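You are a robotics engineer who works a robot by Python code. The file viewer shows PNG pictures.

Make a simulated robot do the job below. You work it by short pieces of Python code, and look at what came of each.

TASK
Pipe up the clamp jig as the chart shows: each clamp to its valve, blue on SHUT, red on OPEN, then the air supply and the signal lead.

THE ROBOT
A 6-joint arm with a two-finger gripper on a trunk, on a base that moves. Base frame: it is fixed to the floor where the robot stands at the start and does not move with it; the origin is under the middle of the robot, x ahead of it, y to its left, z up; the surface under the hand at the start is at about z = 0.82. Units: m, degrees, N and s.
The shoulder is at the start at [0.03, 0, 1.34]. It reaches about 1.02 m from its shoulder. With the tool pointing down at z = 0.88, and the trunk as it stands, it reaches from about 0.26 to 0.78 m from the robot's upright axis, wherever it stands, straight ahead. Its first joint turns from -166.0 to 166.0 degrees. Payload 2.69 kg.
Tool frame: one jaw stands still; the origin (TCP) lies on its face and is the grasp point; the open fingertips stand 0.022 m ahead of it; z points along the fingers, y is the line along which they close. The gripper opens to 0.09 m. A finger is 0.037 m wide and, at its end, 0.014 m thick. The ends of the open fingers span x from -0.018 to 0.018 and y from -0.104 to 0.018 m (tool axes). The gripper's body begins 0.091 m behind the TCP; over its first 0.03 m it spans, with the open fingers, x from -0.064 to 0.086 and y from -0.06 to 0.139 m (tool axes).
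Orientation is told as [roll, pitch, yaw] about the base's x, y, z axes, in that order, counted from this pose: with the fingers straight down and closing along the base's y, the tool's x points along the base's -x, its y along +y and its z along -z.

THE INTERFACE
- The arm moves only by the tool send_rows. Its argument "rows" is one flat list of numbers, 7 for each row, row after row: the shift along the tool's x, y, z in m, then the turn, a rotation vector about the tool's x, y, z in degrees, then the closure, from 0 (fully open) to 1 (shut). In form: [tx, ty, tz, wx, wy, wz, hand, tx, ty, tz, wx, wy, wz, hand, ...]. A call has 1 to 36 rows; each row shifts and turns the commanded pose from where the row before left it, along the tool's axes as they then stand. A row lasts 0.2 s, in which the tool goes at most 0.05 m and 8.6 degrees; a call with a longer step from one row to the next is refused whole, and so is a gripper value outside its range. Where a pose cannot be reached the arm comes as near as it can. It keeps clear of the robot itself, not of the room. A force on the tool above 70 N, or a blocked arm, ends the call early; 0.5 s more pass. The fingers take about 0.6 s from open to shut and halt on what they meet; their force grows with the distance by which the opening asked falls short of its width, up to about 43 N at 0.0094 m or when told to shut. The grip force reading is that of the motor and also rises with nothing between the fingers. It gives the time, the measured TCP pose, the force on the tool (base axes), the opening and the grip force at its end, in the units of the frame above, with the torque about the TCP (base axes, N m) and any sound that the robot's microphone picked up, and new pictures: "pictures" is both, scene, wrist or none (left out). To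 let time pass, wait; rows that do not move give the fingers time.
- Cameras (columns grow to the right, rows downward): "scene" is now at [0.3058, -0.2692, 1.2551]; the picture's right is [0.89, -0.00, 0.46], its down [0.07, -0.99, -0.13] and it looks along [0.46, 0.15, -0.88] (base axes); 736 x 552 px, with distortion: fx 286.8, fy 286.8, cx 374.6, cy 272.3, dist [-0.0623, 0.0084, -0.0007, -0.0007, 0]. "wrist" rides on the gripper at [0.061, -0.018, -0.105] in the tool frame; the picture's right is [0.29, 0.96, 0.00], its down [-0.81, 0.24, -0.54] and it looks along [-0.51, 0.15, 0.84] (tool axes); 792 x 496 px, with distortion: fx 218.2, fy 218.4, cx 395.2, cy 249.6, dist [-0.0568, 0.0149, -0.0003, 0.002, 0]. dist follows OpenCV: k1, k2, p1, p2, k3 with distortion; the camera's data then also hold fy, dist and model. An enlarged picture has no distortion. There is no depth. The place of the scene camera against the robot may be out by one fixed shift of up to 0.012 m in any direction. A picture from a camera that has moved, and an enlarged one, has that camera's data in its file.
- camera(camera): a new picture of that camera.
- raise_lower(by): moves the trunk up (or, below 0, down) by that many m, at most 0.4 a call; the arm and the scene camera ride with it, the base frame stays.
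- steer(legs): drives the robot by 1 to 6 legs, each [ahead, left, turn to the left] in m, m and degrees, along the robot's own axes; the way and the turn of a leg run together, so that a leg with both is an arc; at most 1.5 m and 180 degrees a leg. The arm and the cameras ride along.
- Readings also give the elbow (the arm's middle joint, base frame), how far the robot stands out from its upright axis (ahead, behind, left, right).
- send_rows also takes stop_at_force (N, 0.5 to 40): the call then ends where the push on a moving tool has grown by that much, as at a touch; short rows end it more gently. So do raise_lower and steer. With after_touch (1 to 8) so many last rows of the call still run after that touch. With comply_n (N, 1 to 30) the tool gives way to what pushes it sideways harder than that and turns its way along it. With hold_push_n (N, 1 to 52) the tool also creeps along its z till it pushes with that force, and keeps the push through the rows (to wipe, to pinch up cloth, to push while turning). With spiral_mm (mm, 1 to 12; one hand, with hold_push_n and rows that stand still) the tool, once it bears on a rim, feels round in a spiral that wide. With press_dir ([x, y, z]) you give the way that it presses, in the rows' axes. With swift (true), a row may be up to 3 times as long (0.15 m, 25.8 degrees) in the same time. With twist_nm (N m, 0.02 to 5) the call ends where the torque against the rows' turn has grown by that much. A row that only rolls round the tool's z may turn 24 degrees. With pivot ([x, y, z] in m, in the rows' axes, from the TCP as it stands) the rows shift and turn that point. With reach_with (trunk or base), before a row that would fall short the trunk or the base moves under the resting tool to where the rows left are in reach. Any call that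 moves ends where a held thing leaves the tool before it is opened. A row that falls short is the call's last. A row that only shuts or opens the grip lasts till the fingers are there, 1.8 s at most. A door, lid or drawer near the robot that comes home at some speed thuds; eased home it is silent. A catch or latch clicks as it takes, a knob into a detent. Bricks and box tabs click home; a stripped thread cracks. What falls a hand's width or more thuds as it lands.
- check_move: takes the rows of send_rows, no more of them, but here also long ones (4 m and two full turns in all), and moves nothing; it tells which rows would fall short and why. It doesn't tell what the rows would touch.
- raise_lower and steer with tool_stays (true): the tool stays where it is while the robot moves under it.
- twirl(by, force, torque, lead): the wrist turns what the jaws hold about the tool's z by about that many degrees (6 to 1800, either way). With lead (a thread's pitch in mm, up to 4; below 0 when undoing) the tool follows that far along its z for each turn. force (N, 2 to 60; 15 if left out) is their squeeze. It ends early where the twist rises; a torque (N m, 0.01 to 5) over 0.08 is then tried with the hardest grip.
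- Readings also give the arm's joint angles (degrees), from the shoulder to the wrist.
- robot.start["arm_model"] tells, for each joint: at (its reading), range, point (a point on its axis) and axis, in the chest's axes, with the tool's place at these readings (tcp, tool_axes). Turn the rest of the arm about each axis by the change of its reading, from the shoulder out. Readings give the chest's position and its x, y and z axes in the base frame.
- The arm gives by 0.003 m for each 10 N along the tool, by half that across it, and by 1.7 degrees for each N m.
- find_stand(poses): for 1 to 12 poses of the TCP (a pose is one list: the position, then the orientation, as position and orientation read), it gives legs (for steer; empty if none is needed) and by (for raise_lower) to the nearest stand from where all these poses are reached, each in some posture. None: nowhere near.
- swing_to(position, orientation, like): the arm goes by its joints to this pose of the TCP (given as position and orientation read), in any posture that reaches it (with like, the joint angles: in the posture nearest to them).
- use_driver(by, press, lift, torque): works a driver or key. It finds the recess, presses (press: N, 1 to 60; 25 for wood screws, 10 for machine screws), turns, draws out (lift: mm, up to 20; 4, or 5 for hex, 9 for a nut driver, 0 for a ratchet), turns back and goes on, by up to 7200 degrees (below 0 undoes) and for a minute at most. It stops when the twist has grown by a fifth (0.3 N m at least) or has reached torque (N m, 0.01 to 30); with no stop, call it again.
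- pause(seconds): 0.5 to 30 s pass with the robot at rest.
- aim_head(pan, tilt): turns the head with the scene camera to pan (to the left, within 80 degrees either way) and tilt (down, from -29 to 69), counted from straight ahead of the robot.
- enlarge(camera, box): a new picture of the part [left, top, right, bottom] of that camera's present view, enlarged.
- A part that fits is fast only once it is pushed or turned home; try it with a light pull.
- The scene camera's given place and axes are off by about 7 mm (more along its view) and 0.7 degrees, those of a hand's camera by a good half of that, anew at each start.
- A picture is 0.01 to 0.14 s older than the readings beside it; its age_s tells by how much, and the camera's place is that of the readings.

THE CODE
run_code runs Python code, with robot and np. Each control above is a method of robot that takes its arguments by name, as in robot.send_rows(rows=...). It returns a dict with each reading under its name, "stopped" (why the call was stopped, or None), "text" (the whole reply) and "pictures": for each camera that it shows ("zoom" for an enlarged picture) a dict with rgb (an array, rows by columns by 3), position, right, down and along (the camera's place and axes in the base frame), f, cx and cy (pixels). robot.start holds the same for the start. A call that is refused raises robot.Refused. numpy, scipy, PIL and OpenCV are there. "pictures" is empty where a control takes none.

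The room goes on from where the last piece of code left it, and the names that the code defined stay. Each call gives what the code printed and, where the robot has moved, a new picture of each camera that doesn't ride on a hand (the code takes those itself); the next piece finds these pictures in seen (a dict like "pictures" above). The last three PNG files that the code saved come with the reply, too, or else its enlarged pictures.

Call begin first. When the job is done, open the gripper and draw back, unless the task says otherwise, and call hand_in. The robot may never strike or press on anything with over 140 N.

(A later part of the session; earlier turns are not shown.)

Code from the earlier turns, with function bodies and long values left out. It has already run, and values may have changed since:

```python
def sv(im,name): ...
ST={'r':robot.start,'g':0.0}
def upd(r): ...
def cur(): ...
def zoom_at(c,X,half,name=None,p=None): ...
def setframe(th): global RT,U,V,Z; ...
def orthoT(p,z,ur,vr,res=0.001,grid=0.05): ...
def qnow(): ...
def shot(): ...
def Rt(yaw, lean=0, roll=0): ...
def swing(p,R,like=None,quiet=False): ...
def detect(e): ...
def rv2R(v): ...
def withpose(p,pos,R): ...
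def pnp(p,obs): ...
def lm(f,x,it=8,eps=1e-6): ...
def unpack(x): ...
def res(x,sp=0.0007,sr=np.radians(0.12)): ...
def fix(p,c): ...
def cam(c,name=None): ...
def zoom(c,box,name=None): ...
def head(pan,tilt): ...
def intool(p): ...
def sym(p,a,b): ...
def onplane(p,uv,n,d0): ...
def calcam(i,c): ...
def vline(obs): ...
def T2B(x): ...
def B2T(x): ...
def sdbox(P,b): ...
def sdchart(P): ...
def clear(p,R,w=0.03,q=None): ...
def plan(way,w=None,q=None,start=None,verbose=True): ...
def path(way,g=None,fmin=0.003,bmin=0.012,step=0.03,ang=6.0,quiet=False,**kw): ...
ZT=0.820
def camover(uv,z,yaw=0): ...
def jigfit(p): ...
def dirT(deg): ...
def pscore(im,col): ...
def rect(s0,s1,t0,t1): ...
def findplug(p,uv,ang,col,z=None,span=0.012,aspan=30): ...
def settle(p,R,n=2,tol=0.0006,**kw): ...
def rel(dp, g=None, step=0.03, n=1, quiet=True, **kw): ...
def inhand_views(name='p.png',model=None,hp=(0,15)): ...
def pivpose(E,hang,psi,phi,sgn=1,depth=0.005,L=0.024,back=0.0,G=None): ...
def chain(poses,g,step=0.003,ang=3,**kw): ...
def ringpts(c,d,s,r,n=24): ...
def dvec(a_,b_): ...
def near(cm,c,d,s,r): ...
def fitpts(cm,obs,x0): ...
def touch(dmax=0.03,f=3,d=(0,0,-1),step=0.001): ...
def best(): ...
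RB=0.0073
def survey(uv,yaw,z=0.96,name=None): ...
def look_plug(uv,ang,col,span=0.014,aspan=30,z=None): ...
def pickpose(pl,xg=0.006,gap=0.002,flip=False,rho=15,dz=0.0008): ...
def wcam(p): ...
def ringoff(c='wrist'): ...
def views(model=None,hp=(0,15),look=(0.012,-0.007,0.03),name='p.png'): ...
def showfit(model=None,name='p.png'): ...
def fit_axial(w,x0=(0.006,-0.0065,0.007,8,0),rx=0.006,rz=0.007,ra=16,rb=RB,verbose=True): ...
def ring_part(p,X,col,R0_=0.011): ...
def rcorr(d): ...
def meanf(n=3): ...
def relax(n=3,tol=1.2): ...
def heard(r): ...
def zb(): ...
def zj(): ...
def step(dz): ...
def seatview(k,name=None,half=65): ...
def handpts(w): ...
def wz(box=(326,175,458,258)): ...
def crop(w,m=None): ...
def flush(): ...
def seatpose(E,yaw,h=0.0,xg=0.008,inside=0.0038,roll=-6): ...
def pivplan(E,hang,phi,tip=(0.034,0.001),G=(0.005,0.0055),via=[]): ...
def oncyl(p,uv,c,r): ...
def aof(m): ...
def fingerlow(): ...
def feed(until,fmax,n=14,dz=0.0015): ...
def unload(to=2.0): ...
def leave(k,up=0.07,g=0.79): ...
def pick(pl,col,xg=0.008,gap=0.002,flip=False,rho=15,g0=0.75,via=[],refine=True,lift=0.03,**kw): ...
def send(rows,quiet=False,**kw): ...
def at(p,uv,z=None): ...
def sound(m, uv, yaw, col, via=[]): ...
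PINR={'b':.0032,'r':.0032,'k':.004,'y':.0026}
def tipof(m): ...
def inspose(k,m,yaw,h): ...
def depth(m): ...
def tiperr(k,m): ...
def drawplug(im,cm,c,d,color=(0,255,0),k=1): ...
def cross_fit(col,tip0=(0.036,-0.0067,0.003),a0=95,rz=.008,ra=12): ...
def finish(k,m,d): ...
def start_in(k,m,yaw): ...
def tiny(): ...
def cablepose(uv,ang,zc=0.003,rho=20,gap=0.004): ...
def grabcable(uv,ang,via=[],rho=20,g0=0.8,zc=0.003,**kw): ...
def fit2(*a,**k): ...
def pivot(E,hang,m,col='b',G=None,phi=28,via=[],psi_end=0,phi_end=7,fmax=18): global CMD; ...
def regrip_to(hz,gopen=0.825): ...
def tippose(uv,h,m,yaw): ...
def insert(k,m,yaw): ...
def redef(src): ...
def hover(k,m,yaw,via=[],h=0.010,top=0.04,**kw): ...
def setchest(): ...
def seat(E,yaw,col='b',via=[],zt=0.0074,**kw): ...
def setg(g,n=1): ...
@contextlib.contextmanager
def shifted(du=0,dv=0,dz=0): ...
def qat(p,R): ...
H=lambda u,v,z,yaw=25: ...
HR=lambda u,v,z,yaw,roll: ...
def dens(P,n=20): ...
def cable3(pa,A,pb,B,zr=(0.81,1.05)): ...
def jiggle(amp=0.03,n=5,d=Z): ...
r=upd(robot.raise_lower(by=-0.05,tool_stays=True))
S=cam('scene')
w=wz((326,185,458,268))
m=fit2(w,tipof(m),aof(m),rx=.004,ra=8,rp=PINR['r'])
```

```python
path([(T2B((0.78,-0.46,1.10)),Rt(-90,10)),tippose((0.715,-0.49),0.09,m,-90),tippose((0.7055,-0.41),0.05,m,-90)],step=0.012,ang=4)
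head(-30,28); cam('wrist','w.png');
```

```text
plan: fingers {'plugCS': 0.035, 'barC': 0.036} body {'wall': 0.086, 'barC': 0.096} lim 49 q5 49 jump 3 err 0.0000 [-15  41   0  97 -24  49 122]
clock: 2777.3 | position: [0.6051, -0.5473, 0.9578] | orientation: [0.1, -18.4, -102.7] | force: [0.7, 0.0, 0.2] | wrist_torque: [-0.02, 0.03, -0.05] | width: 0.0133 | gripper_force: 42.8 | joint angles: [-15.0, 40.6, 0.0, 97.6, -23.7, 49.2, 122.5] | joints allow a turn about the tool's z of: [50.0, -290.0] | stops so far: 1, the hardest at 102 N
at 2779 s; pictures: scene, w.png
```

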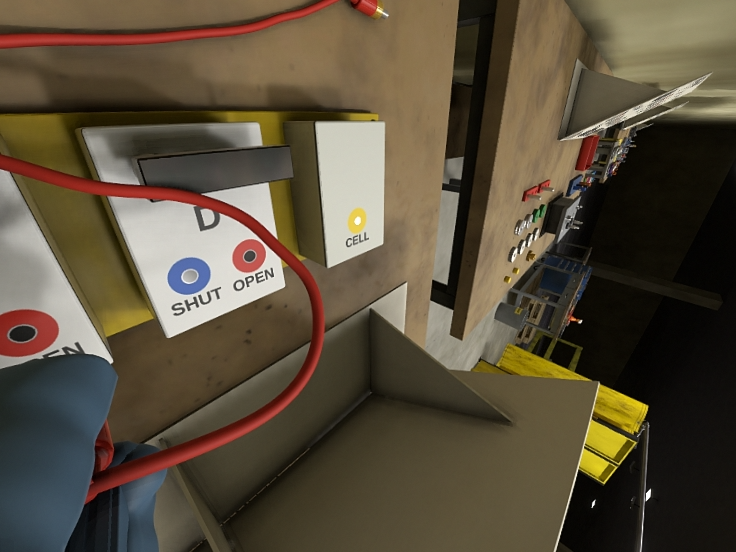

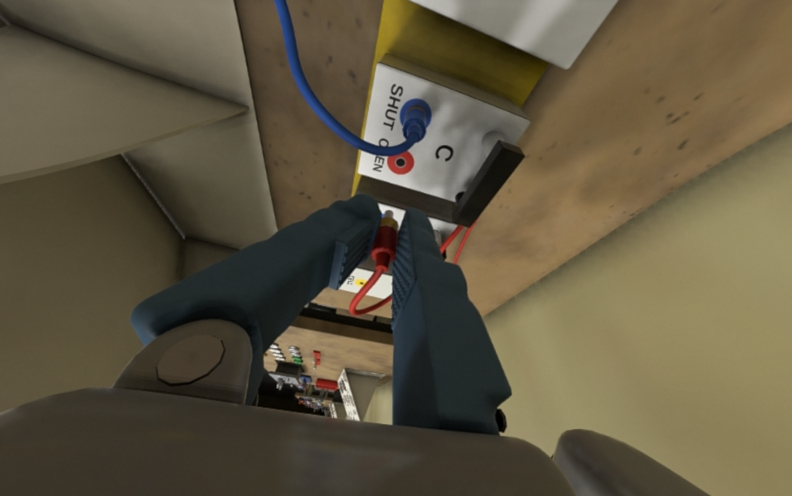

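```python
head(0,0); m,e=hover('CO',m,-90,top=0.03); print(ST['r']['force']); flush(); cam('wrist','w.png');
```

```text
plan: fingers {'plugCS': 0.004, 'Cb': 0.005} body {'barC': 0.047, 'plugS4': 0.069} lim 46 q5 45 jump 1 err 0.0001 [-16  47   0  97 -26  45 126]
in hand: middle [-5.2 -6.6 13.7] a 19.6 b -0.2 tip [ 3.5 -6.7 38.2] score 0.65
to socket (u,v,z) mm [  0.2  -0.2 -10.2] r 10.9 n 33
[0.7, 0.0, -0.6]
at 2782 s; pictures: scene, p.png, w.png
```

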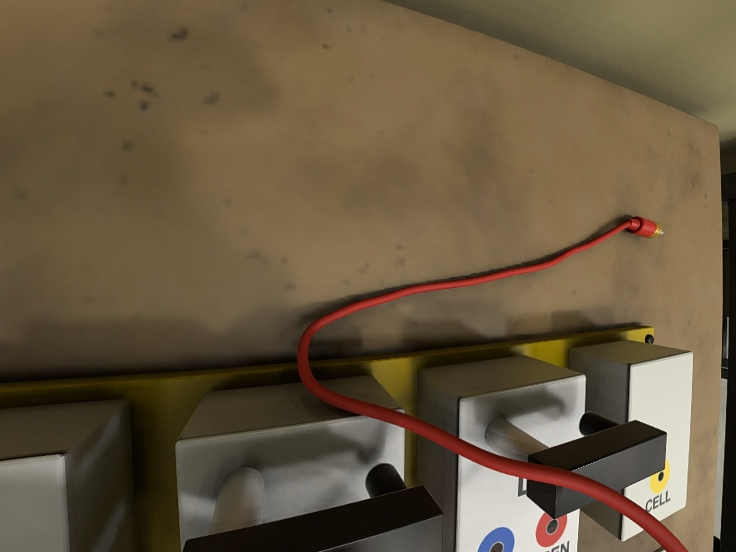

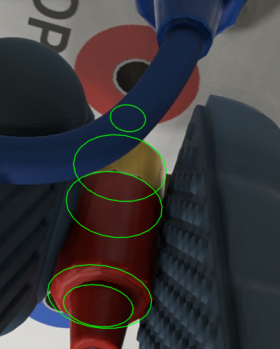

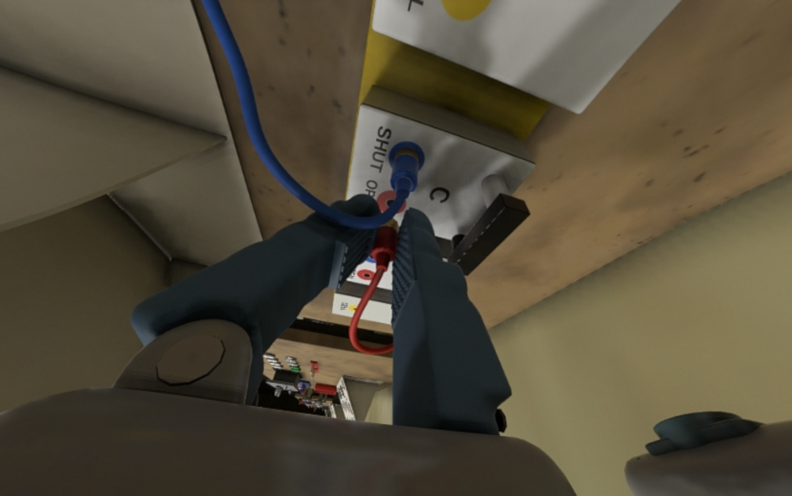

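```python
redef('''def tiperr(k,m):
    w=wcam(zoom('wrist',[326,170,458,253])); t,R=cur(); f=ring_part(w,SOCK[k],colof(k))
    if f is None or f[2]<22 or abs(f[1]-0.011)>0.0006:
        if k not in ROFF: print('ring not found'); return None
        o=ROFF[k]; tag='(last ring)'
    else: o=ROFF[k]=f[0]; tag='r %.1f n %d'%(f[1]*1e3,f[2])
    e=SOCK[k]+o-(t+R@tipof(m)); print('to socket (u,v,z) mm',np.round(e@RT*1e3,1),tag); return e
''')
ROFF={}; tiperr('CO',m)
insert('CO',m,-90); flush()
```

```text
to socket (u,v,z) mm [  0.2  -0.2 -10.2] r 10.9 n 33
to socket (u,v,z) mm [-1.7 -2.2 -7.1] r 10.9 n 25
to socket (u,v,z) mm [-0.2  1.1 -0.9] (last ring)
to socket (u,v,z) mm [-0.7 -0.7 -2.8] (last ring)
to socket (u,v,z) mm [-0.3 -0.3 -2.2] (last ring)
38.2:-0(0) 35.7:0(0) 36.3:2(2) 35.7:1(2) 32.6:3(1) 32.5:3(1) 31.7:3(4) 29.4:6(1) 29.4:7(1) 28.5:11(1) 26.4:11(3) []
depth 10.7 finger over box 0.6
regrip at 32.7 0.0126
32.7:-0(1) 32.6:3(1) 32.6:8(2) 30.1:9(3) 29.0:10(3)* 28.8:12(3) 28.8:14(1) 28.8:17(1) 28.7:19(2) 28.7:24(0) ['heard: snap']
29.1:29(3) []
finger over box 3.3
CO snap
at 2821 s; pictures: scene, p.png
```

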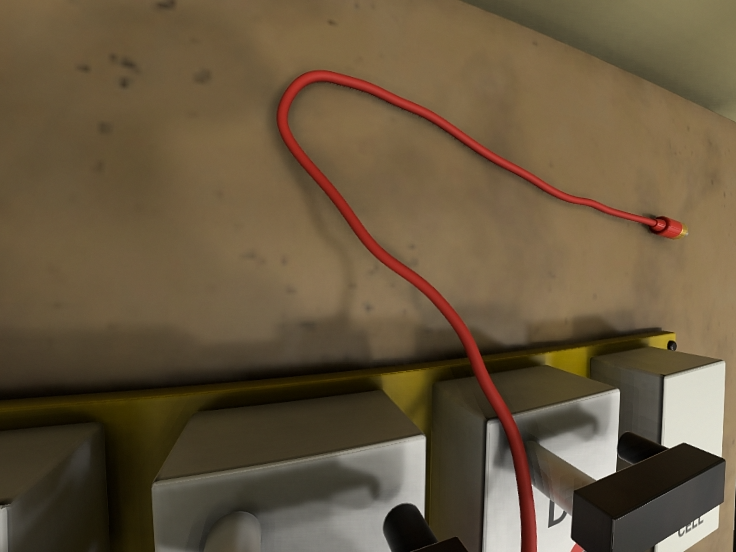

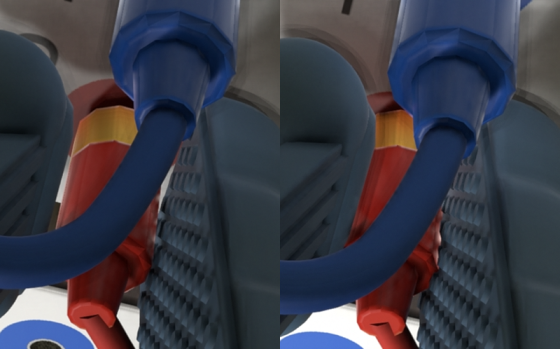

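```python
leave('CO',up=0.13)
p,R=camover((0.85,-0.60),1.02,-90); path([(p+[0,0,0.03],R),(p,R)],step=0.02,ang=5)
S=cam('scene'); sv(orthoT(S,ZT+RB,(0.65,1.0),(-0.8,-0.3),0.0006),'p.png')
```

```text
force [-0.5, 0.5, 0.4]
plan: fingers {'barC': 0.095, 'plugCO': 0.097} body {'chart': 0.116, 'wall': 0.138} lim 50 q5 51 jump 3 err 0.0001 [13 36  0 93  0 51 78]
clock: 2834.6 | position: [0.5827, -0.747, 1.0209] | orientation: [0.2, 0.0, -102.7] | force: [0.2, -0.2, -0.1] | wrist_torque: [0.01, -0.02, 0.0] | width: 0.0193 | gripper_force: 0.0 | joint angles: [12.3, 35.5, 0.0, 93.1, 0.0, 51.0, 78.5] | joints allow a turn about the tool's z of: [90.0, -250.0] | stops so far: 1, the hardest at 102 N
at 2835 s; pictures: scene, p.png
```

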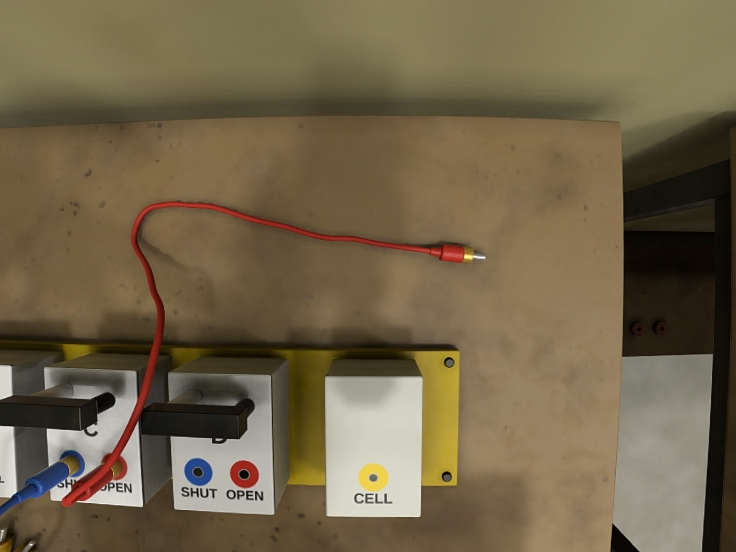

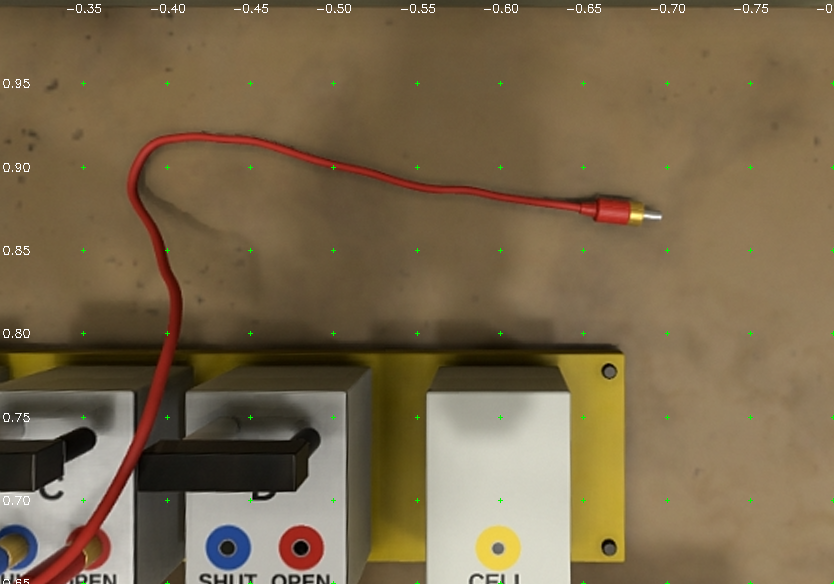

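```python
r=upd(robot.steer(legs=[[0,-0.06,0]],tool_stays=True)); setchest()
pl=look_plug((0.873,-0.671),-95,'r',span=0.008,aspan=10); print({k:v for k,v in pl.items() if k!='im'})
head(-60,0)
via=[(T2B((0.78,-0.62,1.04)),Rt(0)),(T2B((0.85,-0.66,0.98)),Rt(85))]
p,R=pickpose(pl,0.0075,0.002,False,6); s=plan(via+[(p+[0,0,0.08],R),(p,R)],w=0.0225); print(s['chart']); assert s['chart']>0.04
pick(pl,'r',xg=0.0075,rho=6,via=via)
t,R=cur()
path([(t+[0,0,0.07],R),(T2B((0.84,-0.60,1.02)),Rt(80)),(T2B((0.84,-0.50,1.06)),Rt(10,10)),(T2B((0.84,-0.36,1.03)),Rt(-50,5)),(T2B((0.82,-0.29,0.96)),Rt(-90))],step=0.012,ang=5)
head(-30,22); flush(); cam('wrist','w.png');
```

```text
base [ 0.128 -0.541] -12.0
{'uv': array([ 0.8726, -0.6727]), 'ang': -96.23444147668981, 'score': np.float64(0.8769180178642273), 'z': 0.828}
plan: fingers {'table': 0.001, 'plate': 0.06} body {'barD': 0.052, 'wall': 0.067} lim 44 q5 50 jump 5 err 0.0001 [ 11  74   0  46   0  66 -94]
0.07506185178545655
plan: fingers {'table': 0.001, 'plate': 0.06} body {'barD': 0.052, 'wall': 0.067} lim 44 q5 66 jump 1 err 0.0000 [ 11  74   0  46   0  66 -94]
wrist re-find: side 1.0 along -2.5 ang -0.4 score 0.93
touch height over the bench -0.0006
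width 0.0109 0.0109 38.9
plan: fingers {'table': 0.043, 'barC': 0.057} body {'wall': 0.027, 'barD': 0.085} lim 43 q5 51 jump 6 err 0.0001 [-20  56   0  63   0  61 111]
clock: 2867.5 | position: [0.7338, -0.4637, 0.9602] | orientation: [0.2, -0.5, -102.7] | force: [0.8, -0.4, -0.4] | wrist_torque: [-0.01, -0.01, -0.02] | width: 0.0107 | gripper_force: 38.6 | joint angles: [-20.2, 56.0, 0.0, 63.3, -0.5, 60.5, 111.1] | joints allow a turn about the tool's z of: [60.0, -280.0] | stops so far: 1, the hardest at 102 N
at 2869 s; pictures: scene, p.png, w.png
```

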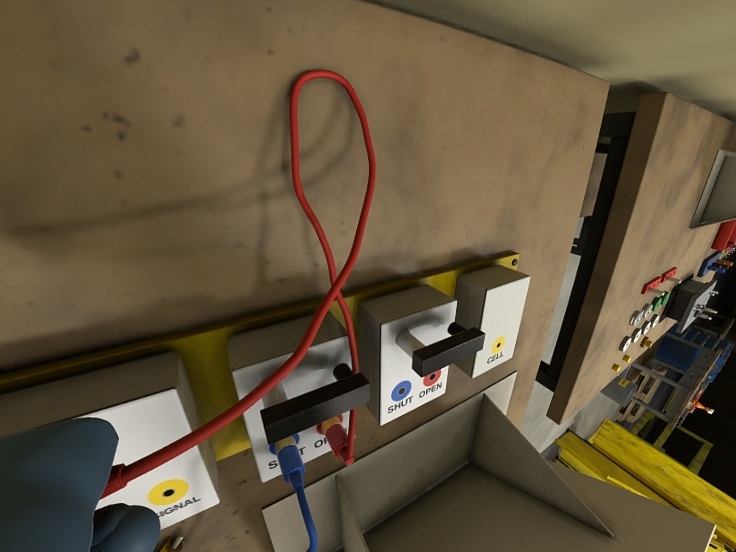

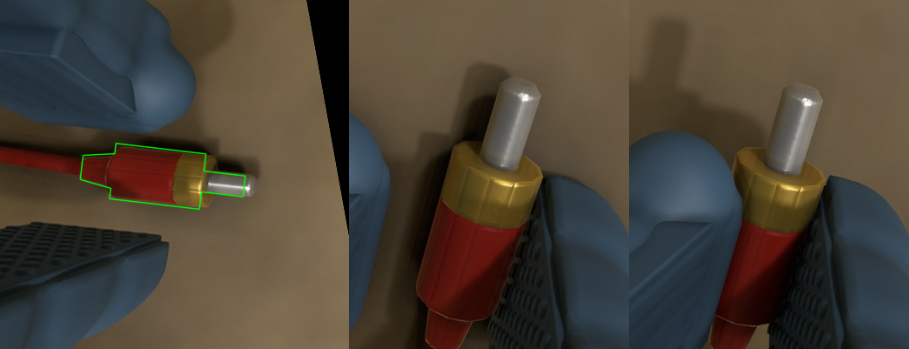

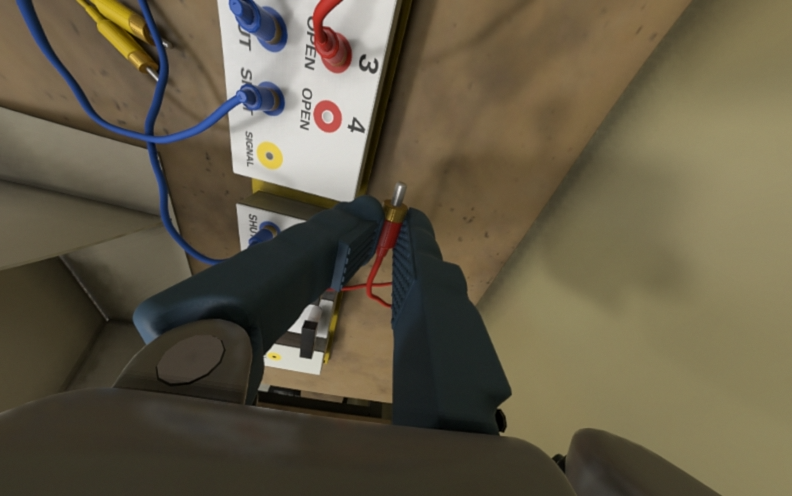

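```python
head(0,0)
p,Rs=seatpose((0.7825,-0.280),-90,0.008,xg=0.007,roll=-2)
m=seat((0.7825,-0.280),-90,'r',top=0,via=[(p+0.03*U+[0,0,0.03],Rs),(p+0.03*U+[0,0,0.005],Rs)],xg=0.007,roll=-2)
head(-50,0); t,R=cur()
m=pivot((0.7825,-0.275),180,m,'r',phi=27,via=[(t+0.025*U+[0,0,0.02],R)])
m=sound(m,(0.762,-0.288),0,'r'); head(0,0); flush(); cam('wrist','w.png');
```

```text
plan: fingers {'Vb': -0.0, 'plate': 0.032} body {'barC': 0.065, 'plugO3': 0.071} lim 59 q5 53 jump 1 err 0.0000 [-21  59   0  70   1  53 111]
seat: contact at plug depth 14.6 mm side err [1.7 0.1]
[g1.000 zc 14.8 F -0 w 10.7 N 38] [g1.000 zc 14.4 F 8 w 10.7 N 38] [g0.866 zc 11.3 F -0 w 14.1 N 7] [g0.866 zc 11.1 F 3 w 14.1 N 7] [g0.866 zc 10.8 F 9 w 13.2 N 7] [g0.866 zc 10.8 F 12 w 13.2 N 8] [g0.866 zc 9.8 F 14 w 13.7 N 8] [g0.866 zc 7.4 F 12 w 13.9 N 8]
width 0.0133 39.3
in hand: middle [ 5.  -6.8  7.7] a 93.0 b 0.2 tip [31.  -6.7  6.4] score 0.88
plan: fingers {'Vb': 0.001, 'barC': 0.024} body {'plugS4': 0.032, 'plugO3': 0.045} lim 52 q5 16 jump 14 err 0.0001 [-23  55   0  78  -4  41  27]
pivot: psi0 62 start err [-1.1  0.5 -1.3] face met 1.5 mm late 
force 8.3 [8.0, -2.1, -2.6] 0.014 19.4
  mid err [ 4.2 -0.9 -2.1]
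force 5.5 [5.2, -2.1, -0.6] 0.0136 17.7
in hand: middle [ 1.1 -6.5  8.7] a 15.0 b -0.1 tip [ 7.8 -6.5 33.9] score 0.70
0.0136 17.9
tip depth by touch 34.9 finger over box 10.5
in hand: middle [ 0.4 -6.3  9.9] a 16.6 b 0.3 tip [ 7.8 -6.2 34.9] score 0.68
at 2922 s; pictures: scene, p.png, w.png
```

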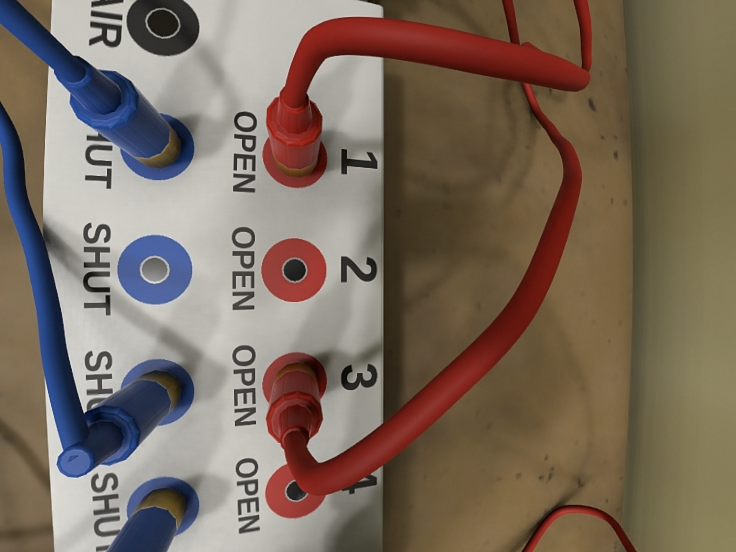

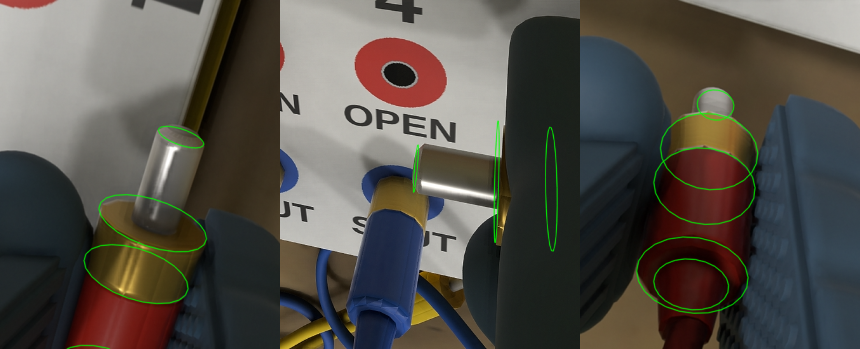

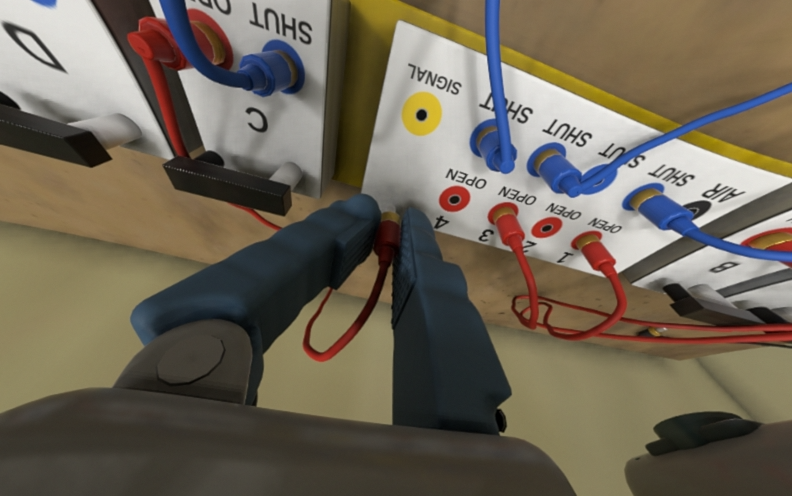

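```python
redef('''def yaws(k,m,ys,d=0.010):
    t,R=cur(); s=B2T(SOCK[k])
    for yaw in ys:
        q=plan([(t+[0,0,0.08],R),tippose((s[0],s[1]),0.16,m,0),tippose((s[0],s[1]),0.15,m,yaw)],verbose=False)['q']
        ps=[inspose(k,m,yaw,h) for h in (0.05,0.02,0.0,-d)]; mf={};mb={}
        for p,R_ in ps:
            q,e=ik(p,R_,q); q,e=ik(p,R_,q); f,b=clear(p,R_,0.019,q)
            for n in f:
                if n.endswith('b') and n[0]!='k': continue
                mf[n]=min(mf.get(n,9),f[n]); mb[n]=min(mb.get(n,9),b[n])
        top=lambda d_:' '.join('%s %.0f'%(n,v*1e3) for n,v in sorted(d_.items(),key=lambda kv:kv[1])[:2])
        print(yaw,'| F',top(mf),'| B',top(mb),'| q',np.round(q).astype(int))
''')
yaws('O4',m,(-90,-45,-20,0,20,45,70,90,120))
```

```text
-90 | F plugS4 -1 plugS3 8 | B plugO1 59 plugS1 64 | q [-31  61   0  65 -16  64 129]
-45 | F plugS4 -4 plugO3 3 | B plugO1 58 plugS3 62 | q [-32  54   0  80 -23  45  94]
-20 | F plugS4 8 plugO3 9 | B plugO1 31 plugS1 52 | q [-31  51   0  87 -24  34  71]
0 | F plugO3 12 plugS4 14 | B plugS1 32 plugO1 32 | q [-29  49   0  91 -19  26  46]
20 | F plugS4 9 plugO3 9 | B plugS1 32 plugO1 53 | q [-27  48   0  94  -6  22  13]
45 | F plugO3 6 plugS4 7 | B plugS3 52 plugS1 62 | q [-24  48   0  94  14  23 -33]
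70 | F plugO3 9 plugS4 13 | B barC 56 plugCS 61 | q [-22  50   0  90  24  31 -68]
90 | F plugO3 15 plugS4 16 | B chart 46 barC 51 | q [-20  52   0  86  25  39 -88]
120 | F plugO3 9 plugS4 11 | B plugCS 51 barC 61 | q [ -20   56    0   76   21   52 -114]
at 2922 s; pictures: none, as the robot has not moved
```

```python
m,e=hover('O4',m,0,via=[tippose((0.752,-0.275),0.014,m,0)],top=0); print(ST['r']['force']); flush(); cam('wrist','w.png');
```

```text
plan: fingers {'Vb': 0.004, 'plugO3': 0.012} body {'plugS1': 0.035, 'plugO1': 0.036} lim 56 q5 27 jump 1 err 0.0001 [-29  49   0  91 -19  27  46]
in hand: middle [ 0.4 -6.3 10. ] a 17.2 b 0.2 tip [ 8.1 -6.2 34.9] score 0.68
to socket (u,v,z) mm [ 0.2 -0.3 -9.2] r 10.9 n 63
[-0.1, -0.1, -0.4]
at 2924 s; pictures: scene, p.png, w.png
```

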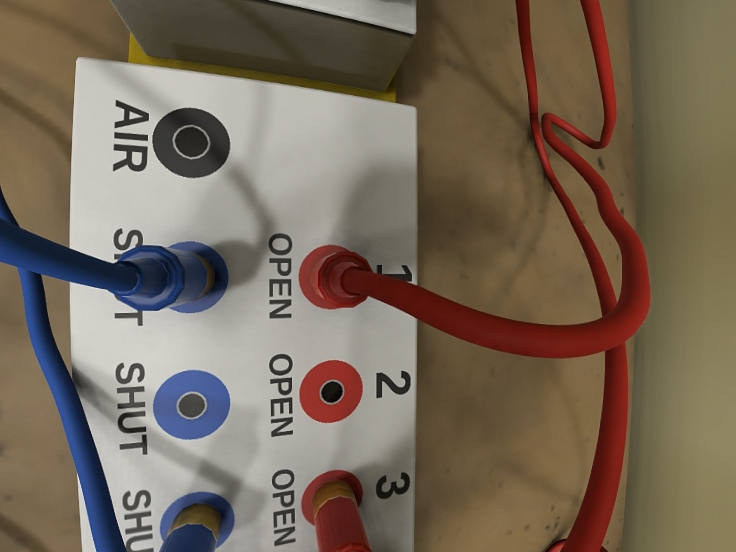

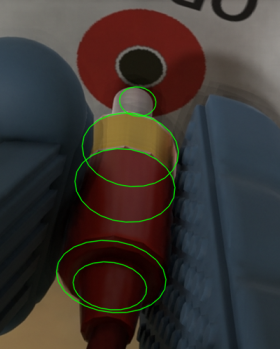

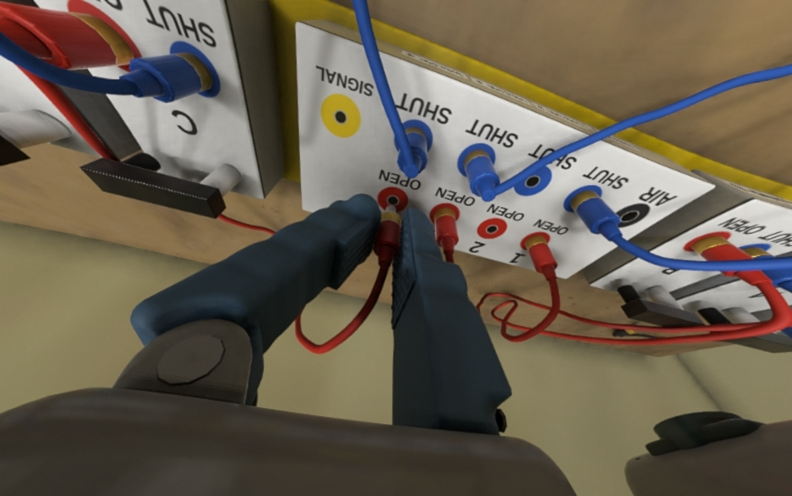

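```python
insert('O4',m,0); flush()
```

```text
to socket (u,v,z) mm [ 1.1  0.6 -6.3] r 11.0 n 46
to socket (u,v,z) mm [-0.6  0.4 -3.3] r 10.9 n 42
to socket (u,v,z) mm [ 0.6  0.6 -2.1] r 11.0 n 29
to socket (u,v,z) mm [ 1.4 -1.3 -3.4] r 11.1 n 38
37.2:-1(0) 34.8:-0(1) 33.8:0(0) 32.0:1(2) 32.0:1(3) 31.2:3(1) 29.3:4(1) 27.9:4(1) 27.6:5(3) 26.8:7(1) 25.1:9(1) []
depth 10.6 finger over box -0.5
regrip at 31.9 0.0134
31.9:2(0) 31.9:6(2) 32.2:9(1) 29.6:11(2) 27.8:8(1)* 25.5:9(1) 25.1:11(2) 26.6:14(2) 26.6:19(2) 26.6:20(1) 26.6:24(3) ['heard: snap']
26.6:28(2) []
finger over box 0.9
regrip at 29.9 0.0131
30.0:3(3) 29.9:7(0) 29.9:11(1) 29.9:13(2) 29.9:15(1) 29.9:20(2) 29.9:22(2) []
finger over box 4.2
O4 snap
at 2980 s; pictures: scene, p.png
```

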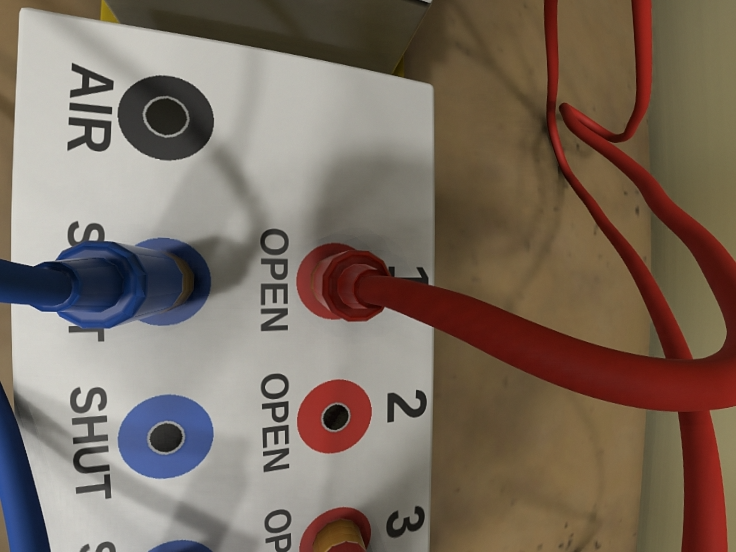

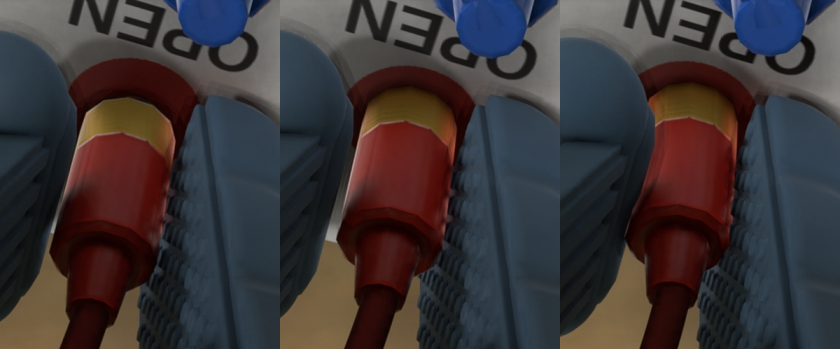

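```python
leave('O4',up=0.15)
path([(T2B((0.70,-0.15,1.10)),Rt(60))],step=0.02,ang=5)
r=upd(robot.steer(legs=[[-0.06,0.50,0]],tool_stays=True)); print(r['stopped']); setchest()
p,R=camover((0.50,-0.02),1.04,90); path([(p,R)],step=0.02)
S=cam('scene'); sv(orthoT(S,ZT+0.004,(0.32,0.72),(-0.33,0.33),0.0006),'p.png')
z1=zoom_at('scene',T2B((0.47,-0.03,ZT)),170,'z.png',S)
```

```text
force [-0.4, -0.3, -0.3]
plan: fingers {'plugO3': 0.121, 'plugO4': 0.121} body {'chart': 0.116, 'plugS1': 0.185} lim 45 q5 42 jump 7 err 0.0000 [-35  42   0  68   0  70 -25]
clock: 2988.3 | position: [0.6503, -0.3005, 1.0987] | orientation: [0.4, -0.1, 47.2] | force: [-0.2, 0.0, -0.1] | wrist_torque: [0.03, -0.03, -0.03] | width: 0.0189 | gripper_force: 0.0 | joint angles: [-34.9, 42.0, 0.0, 68.1, 0.5, 69.8, -24.5] | joints allow a turn about the tool's z of: [190.0, -140.0] | stops so far: 1, the hardest at 102 N
None
base [ 0.066 -0.041] -12.1
plan: fingers {'plugBO': 0.128, 'plugBS': 0.133} body {'chart': 0.194, 'plugBO': 0.226} lim 42 q5 48 jump 2 err 0.0000 [ -2  27   0 105   0  48 -88]
clock: 3001.7 | position: [0.5993, -0.1552, 1.0392] | orientation: [0.0, 0.2, 77.3] | force: [-0.6, -0.9, 0.4] | wrist_torque: [0.01, 0.04, -0.02] | width: 0.0189 | gripper_force: 0.0 | joint angles: [-1.8, 27.1, 0.0, 104.8, -0.1, 47.9, -87.6] | joints allow a turn about the tool's z of: [260.0, -80.0] | stops so far: 1, the hardest at 102 N
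at 3002 s; pictures: scene, p.png, z.png
```

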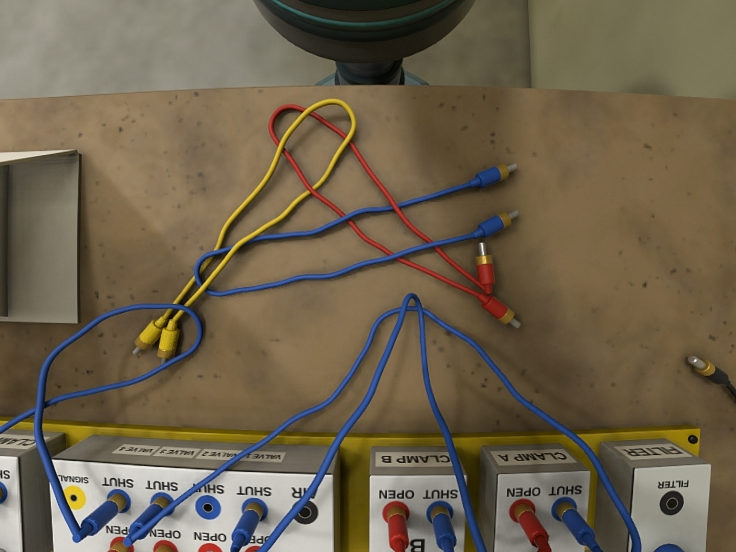

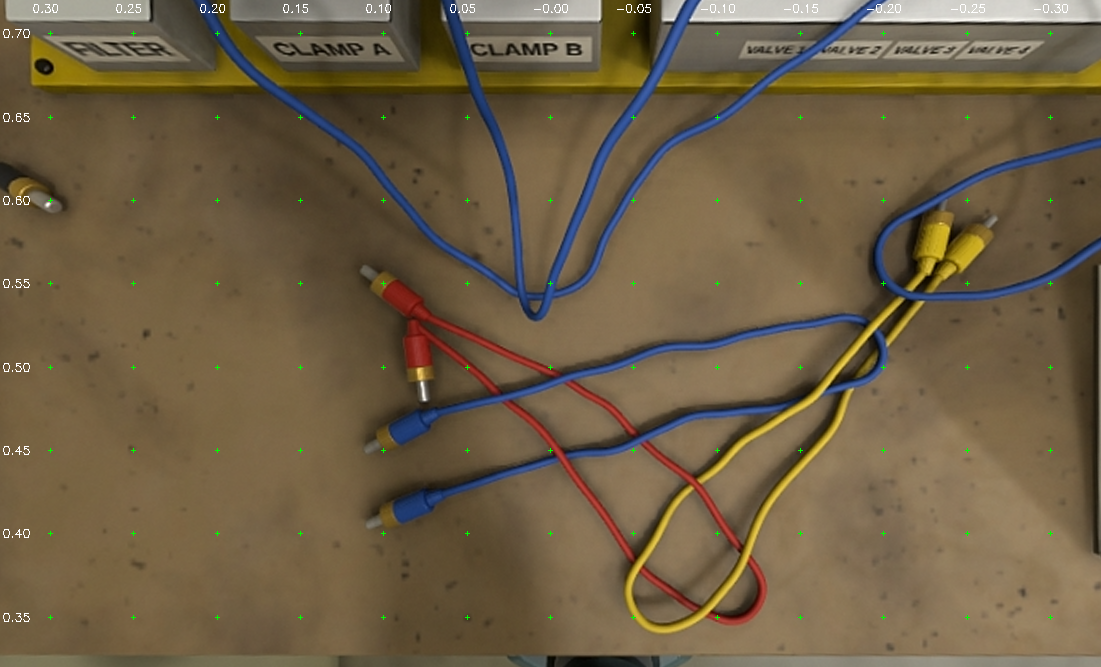

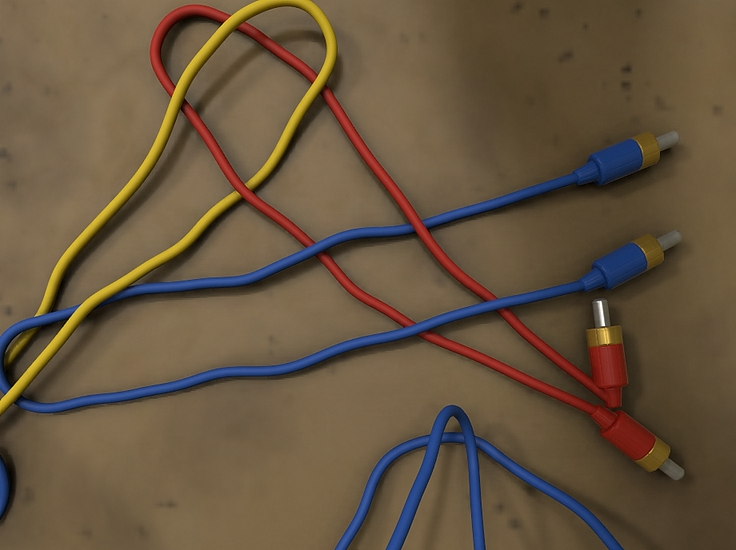

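```python
p,R=camover((0.47,0.09),0.99,90); path([(p,R)],step=0.02,quiet=True)
pl=look_plug((0.461,0.088),115,'b',span=0.008,aspan=20); print({k:v for k,v in pl.items() if k!='im'})
via=[(T2B((0.52,0.09,1.03)),Rt(10)),(T2B((0.46,0.09,0.98)),Rt(-65))]
for rho in (0,6,12):
    p,R=pickpose(pl,0.0075,0.002,False,rho); plan(via+[(p+[0,0,0.08],R),(p,R)],w=0.0225)
with shifted(0.057,-0.50,0):
    p,R=seatpose((0.7825,-0.605),-90,0.008,xg=0.007,roll=-2); q=qat(p+[0,0,0.1],R); q=plan([(p-[0,0,0.016],R)],start=(p+[0,0,0.1],R),q=np.array([5,50,0,80,0,50,85.]),w=0.0145)['q']
    G3=np.array([.002,-.0067,.0055])
    for E,hang in (((0.765,-0.635),90),((0.7825,-0.60),180)):
        pv=lambda psi,ph: pivpose(E,hang,psi,ph,1,0.009,0.029,0,G3); p2,R2=pv(62,27)
        s=plan([(p2+[0,0,0.05],R2),pv(62,27),pv(30,27),pv(0,27),pv(0,7)],start=(p+[0,0,0.05],R),q=q,w=0.014); print(s['chart'])
tiny()
```

```text
{'uv': array([0.4628, 0.0866]), 'ang': 117.92875988977782, 'score': np.float64(0.9684110283851624), 'z': 0.828}
plan: fingers {'table': 0.0, 'plugAO': 0.106} body {'table': 0.067, 'Ab': 0.079} lim 16 q5 11 jump 5 err 0.0000 [-17  40   0 129   1  11  79]
plan: fingers {'table': 0.001, 'plugAO': 0.106} body {'table': 0.079, 'Ab': 0.092} lim 13 q5 2 jump 15 err 0.0001 [-16  39   0 133  35   2  44]
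plan: fingers {'table': 0.002, 'plugAO': 0.106} body {'table': 0.089, 'Ab': 0.105} lim 2 q5 3 jump 41 err 0.0001 [-16  39   0 137 162   8 -84]
plan: fingers {'CELLb': -0.0, 'plate': 0.032} body {'barD': 0.066, 'wall': 0.079} lim 58 q5 48 jump 7 err 0.0000 [ 7 55  0 79  0 48 83]
plan: fingers {'CELLb': -0.001, 'plate': 0.026} body {'barD': 0.029, 'CELLb': 0.06} lim 54 q5 43 jump 6 err 0.0001 [  7  51   0  85 -10  43  91]
0.10082342580208356
plan: fingers {'CELLb': -0.001, 'plate': 0.03} body {'barD': 0.004, 'barC': 0.043} lim 41 q5 4 jump 34 err 0.0001 [ 6 50  0 89  1 34 -6]
0.05582082093767929
at 3004 s; pictures: scene, p.png
```

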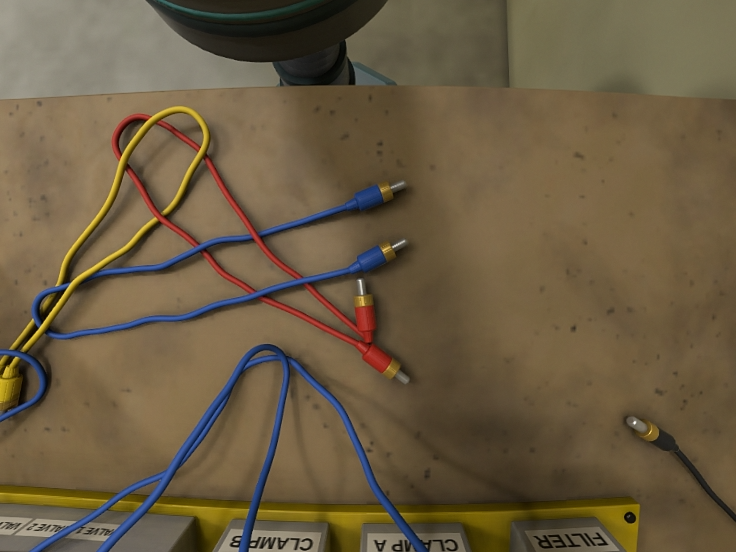

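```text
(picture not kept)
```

```python
r=upd(robot.steer(legs=[[-0.15,0,0]],tool_stays=True)); setchest()
pl=look_plug(pl['uv'],pl['ang'],'b',span=0.004,aspan=10); print({k:v for k,v in pl.items() if k!='im'})
pick(pl,'b',xg=0.0075,rho=8,via=via,slide=0.016,g0=0.76)
t,R=cur()
path([(t+[0,0,0.05],Rt(-62,0,4)),(T2B((0.45,0.04,1.02)),Rt(-62)),(T2B((0.45,-0.06,1.12)),Rt(-62))],step=0.01,ang=3,stop_at_force=5)
head(-20,30); flush(); cam('wrist','w.png');
```

```text
base [-0.088 -0.045] -12.4
{'uv': array([0.4632, 0.0868]), 'ang': 117.88841357020199, 'score': np.float64(0.9670423865318298), 'z': 0.828}
plan: fingers {'table': 0.001, 'plate': 0.169} body {'table': 0.082, 'Ab': 0.096} lim 38 q5 16 jump 2 err 0.0000 [-12  47   0 109   8  16  67]
wrist re-find: side -1.7 along -0.1 ang -0.4 score 0.93
touch height over the bench -0.0003
width 0.0117 0.0117 38.7
plan: fingers {'table': 0.043, 'plate': 0.174} body {'Ab': 0.118, 'plugAS': 0.119} lim 38 q5 22 jump 3 err 0.0000 [  3  19   0 104   0  57  60]
clock: 3038.9 | position: [0.4239, -0.1574, 1.1198] | orientation: [0.1, 0.1, -74.6] | force: [-1.4, 0.1, -0.6] | wrist_torque: [0.04, 0.02, 0.0] | width: 0.0117 | gripper_force: 38.1 | joint angles: [2.5, 18.6, 0.0, 104.1, 0.2, 57.0, 59.7] | joints allow a turn about the tool's z of: [110.0, -230.0] | stops so far: 1, the hardest at 102 N
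at 3040 s; pictures: scene, p.png, w.png
```

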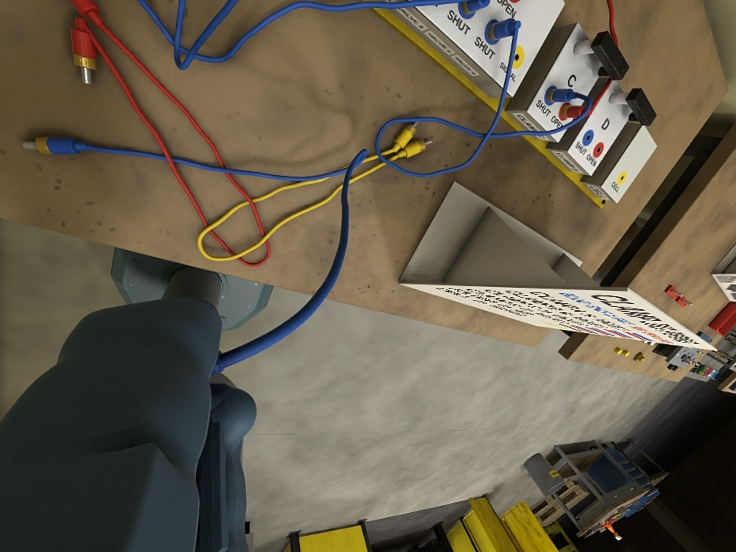

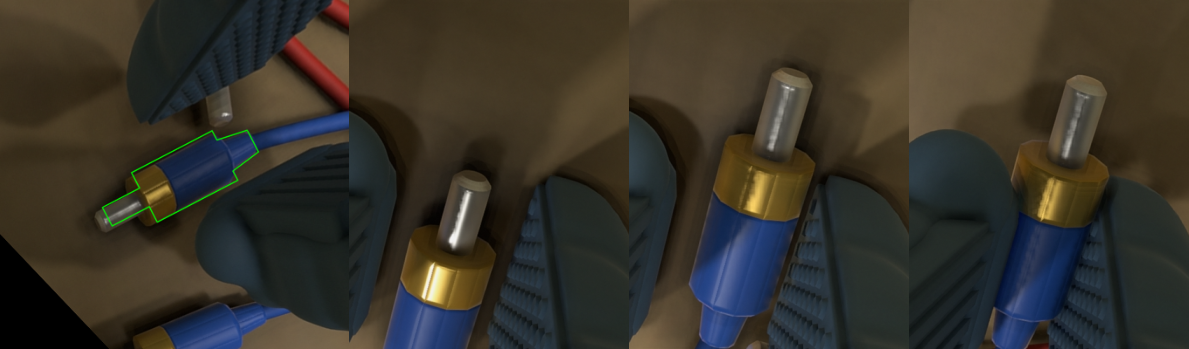

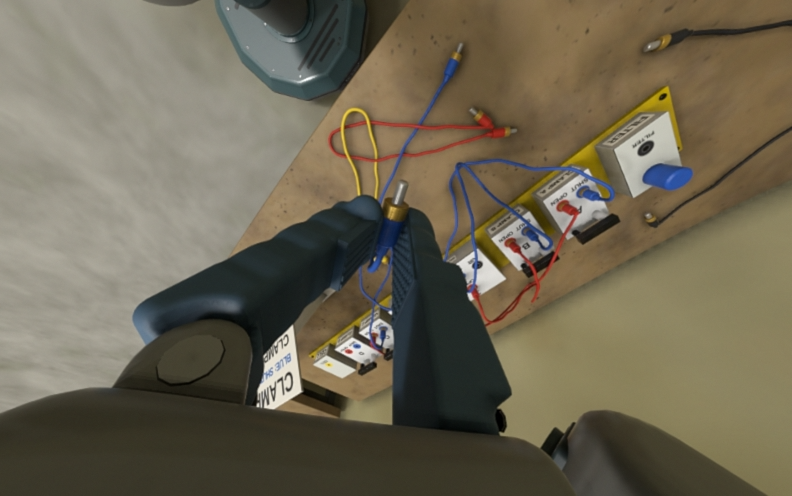

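```python
r=upd(robot.raise_lower(by=0.20,stop_at_force=4)); print(r['stopped'],B2T(r['position']),r['force'])
W=wcam(cam('wrist','w.png')); S=cam('scene'); zoom_at('scene',T2B((0.46,-0.05,ZT)),130,'z.png',S);
```

```text
None [ 0.448  -0.0607  1.3202] [0.4, -0.2, -1.4]
at 3054 s; pictures: scene, w.png, z.png
```

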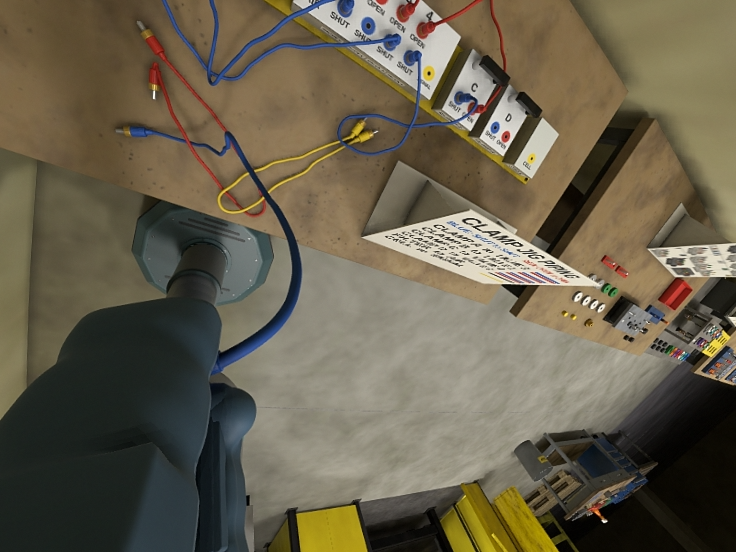

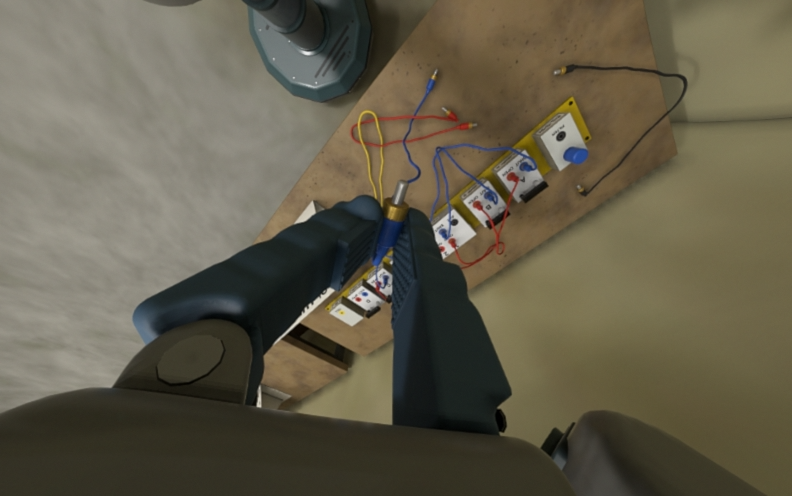

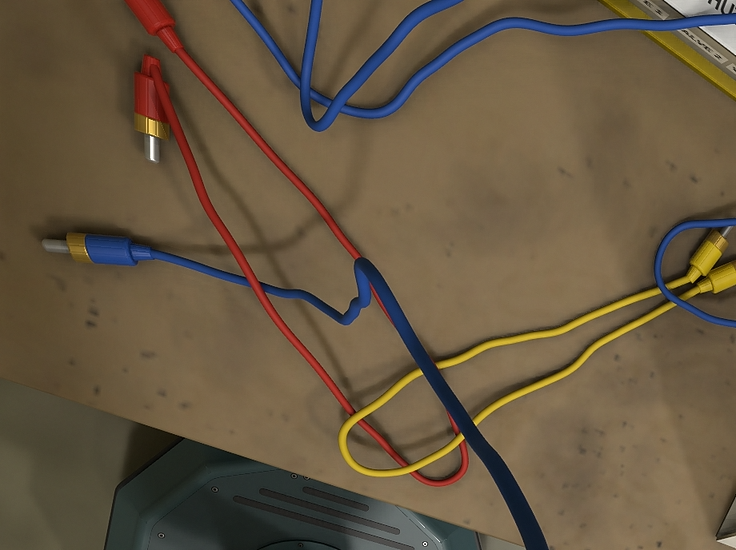

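```python
r=upd(robot.raise_lower(by=0.08,stop_at_force=4)); print(r['trunk travel left (down, up)'])
path([(T2B((0.48,-0.07,1.50)),Rt(-62))],step=0.004,stop_at_force=4); upd(robot.pause(seconds=1)); print(ST['r']['force'])
W=wcam(cam('wrist','w.png')); S=cam('scene'); zoom_at('scene',T2B((0.46,-0.03,ZT)),100,'z.png',S);
```

```text
[-0.506, 0.034]
plan: fingers {'chart': 0.411, 'wall': 0.506} body {'wall': 0.404, 'chart': 0.476} lim 41 q5 60 jump 3 err 0.0000 [ 4 19  0 88  0 74 59]
clock: 3065.3 | position: [0.4523, -0.1759, 1.5003] | orientation: [0.1, 0.1, -74.6] | force: [-0.4, 0.0, 0.0] | wrist_torque: [-0.01, 0.0, 0.0] | width: 0.0117 | gripper_force: 37.6 | joint angles: [3.7, 18.0, 0.0, 88.4, 0.1, 73.4, 58.5] | joints allow a turn about the tool's z of: [110.0, -230.0] | stops so far: 1, the hardest at 102 N
[-0.9, -0.8, -1.1]
at 3067 s; pictures: scene, w.png, z.png
```

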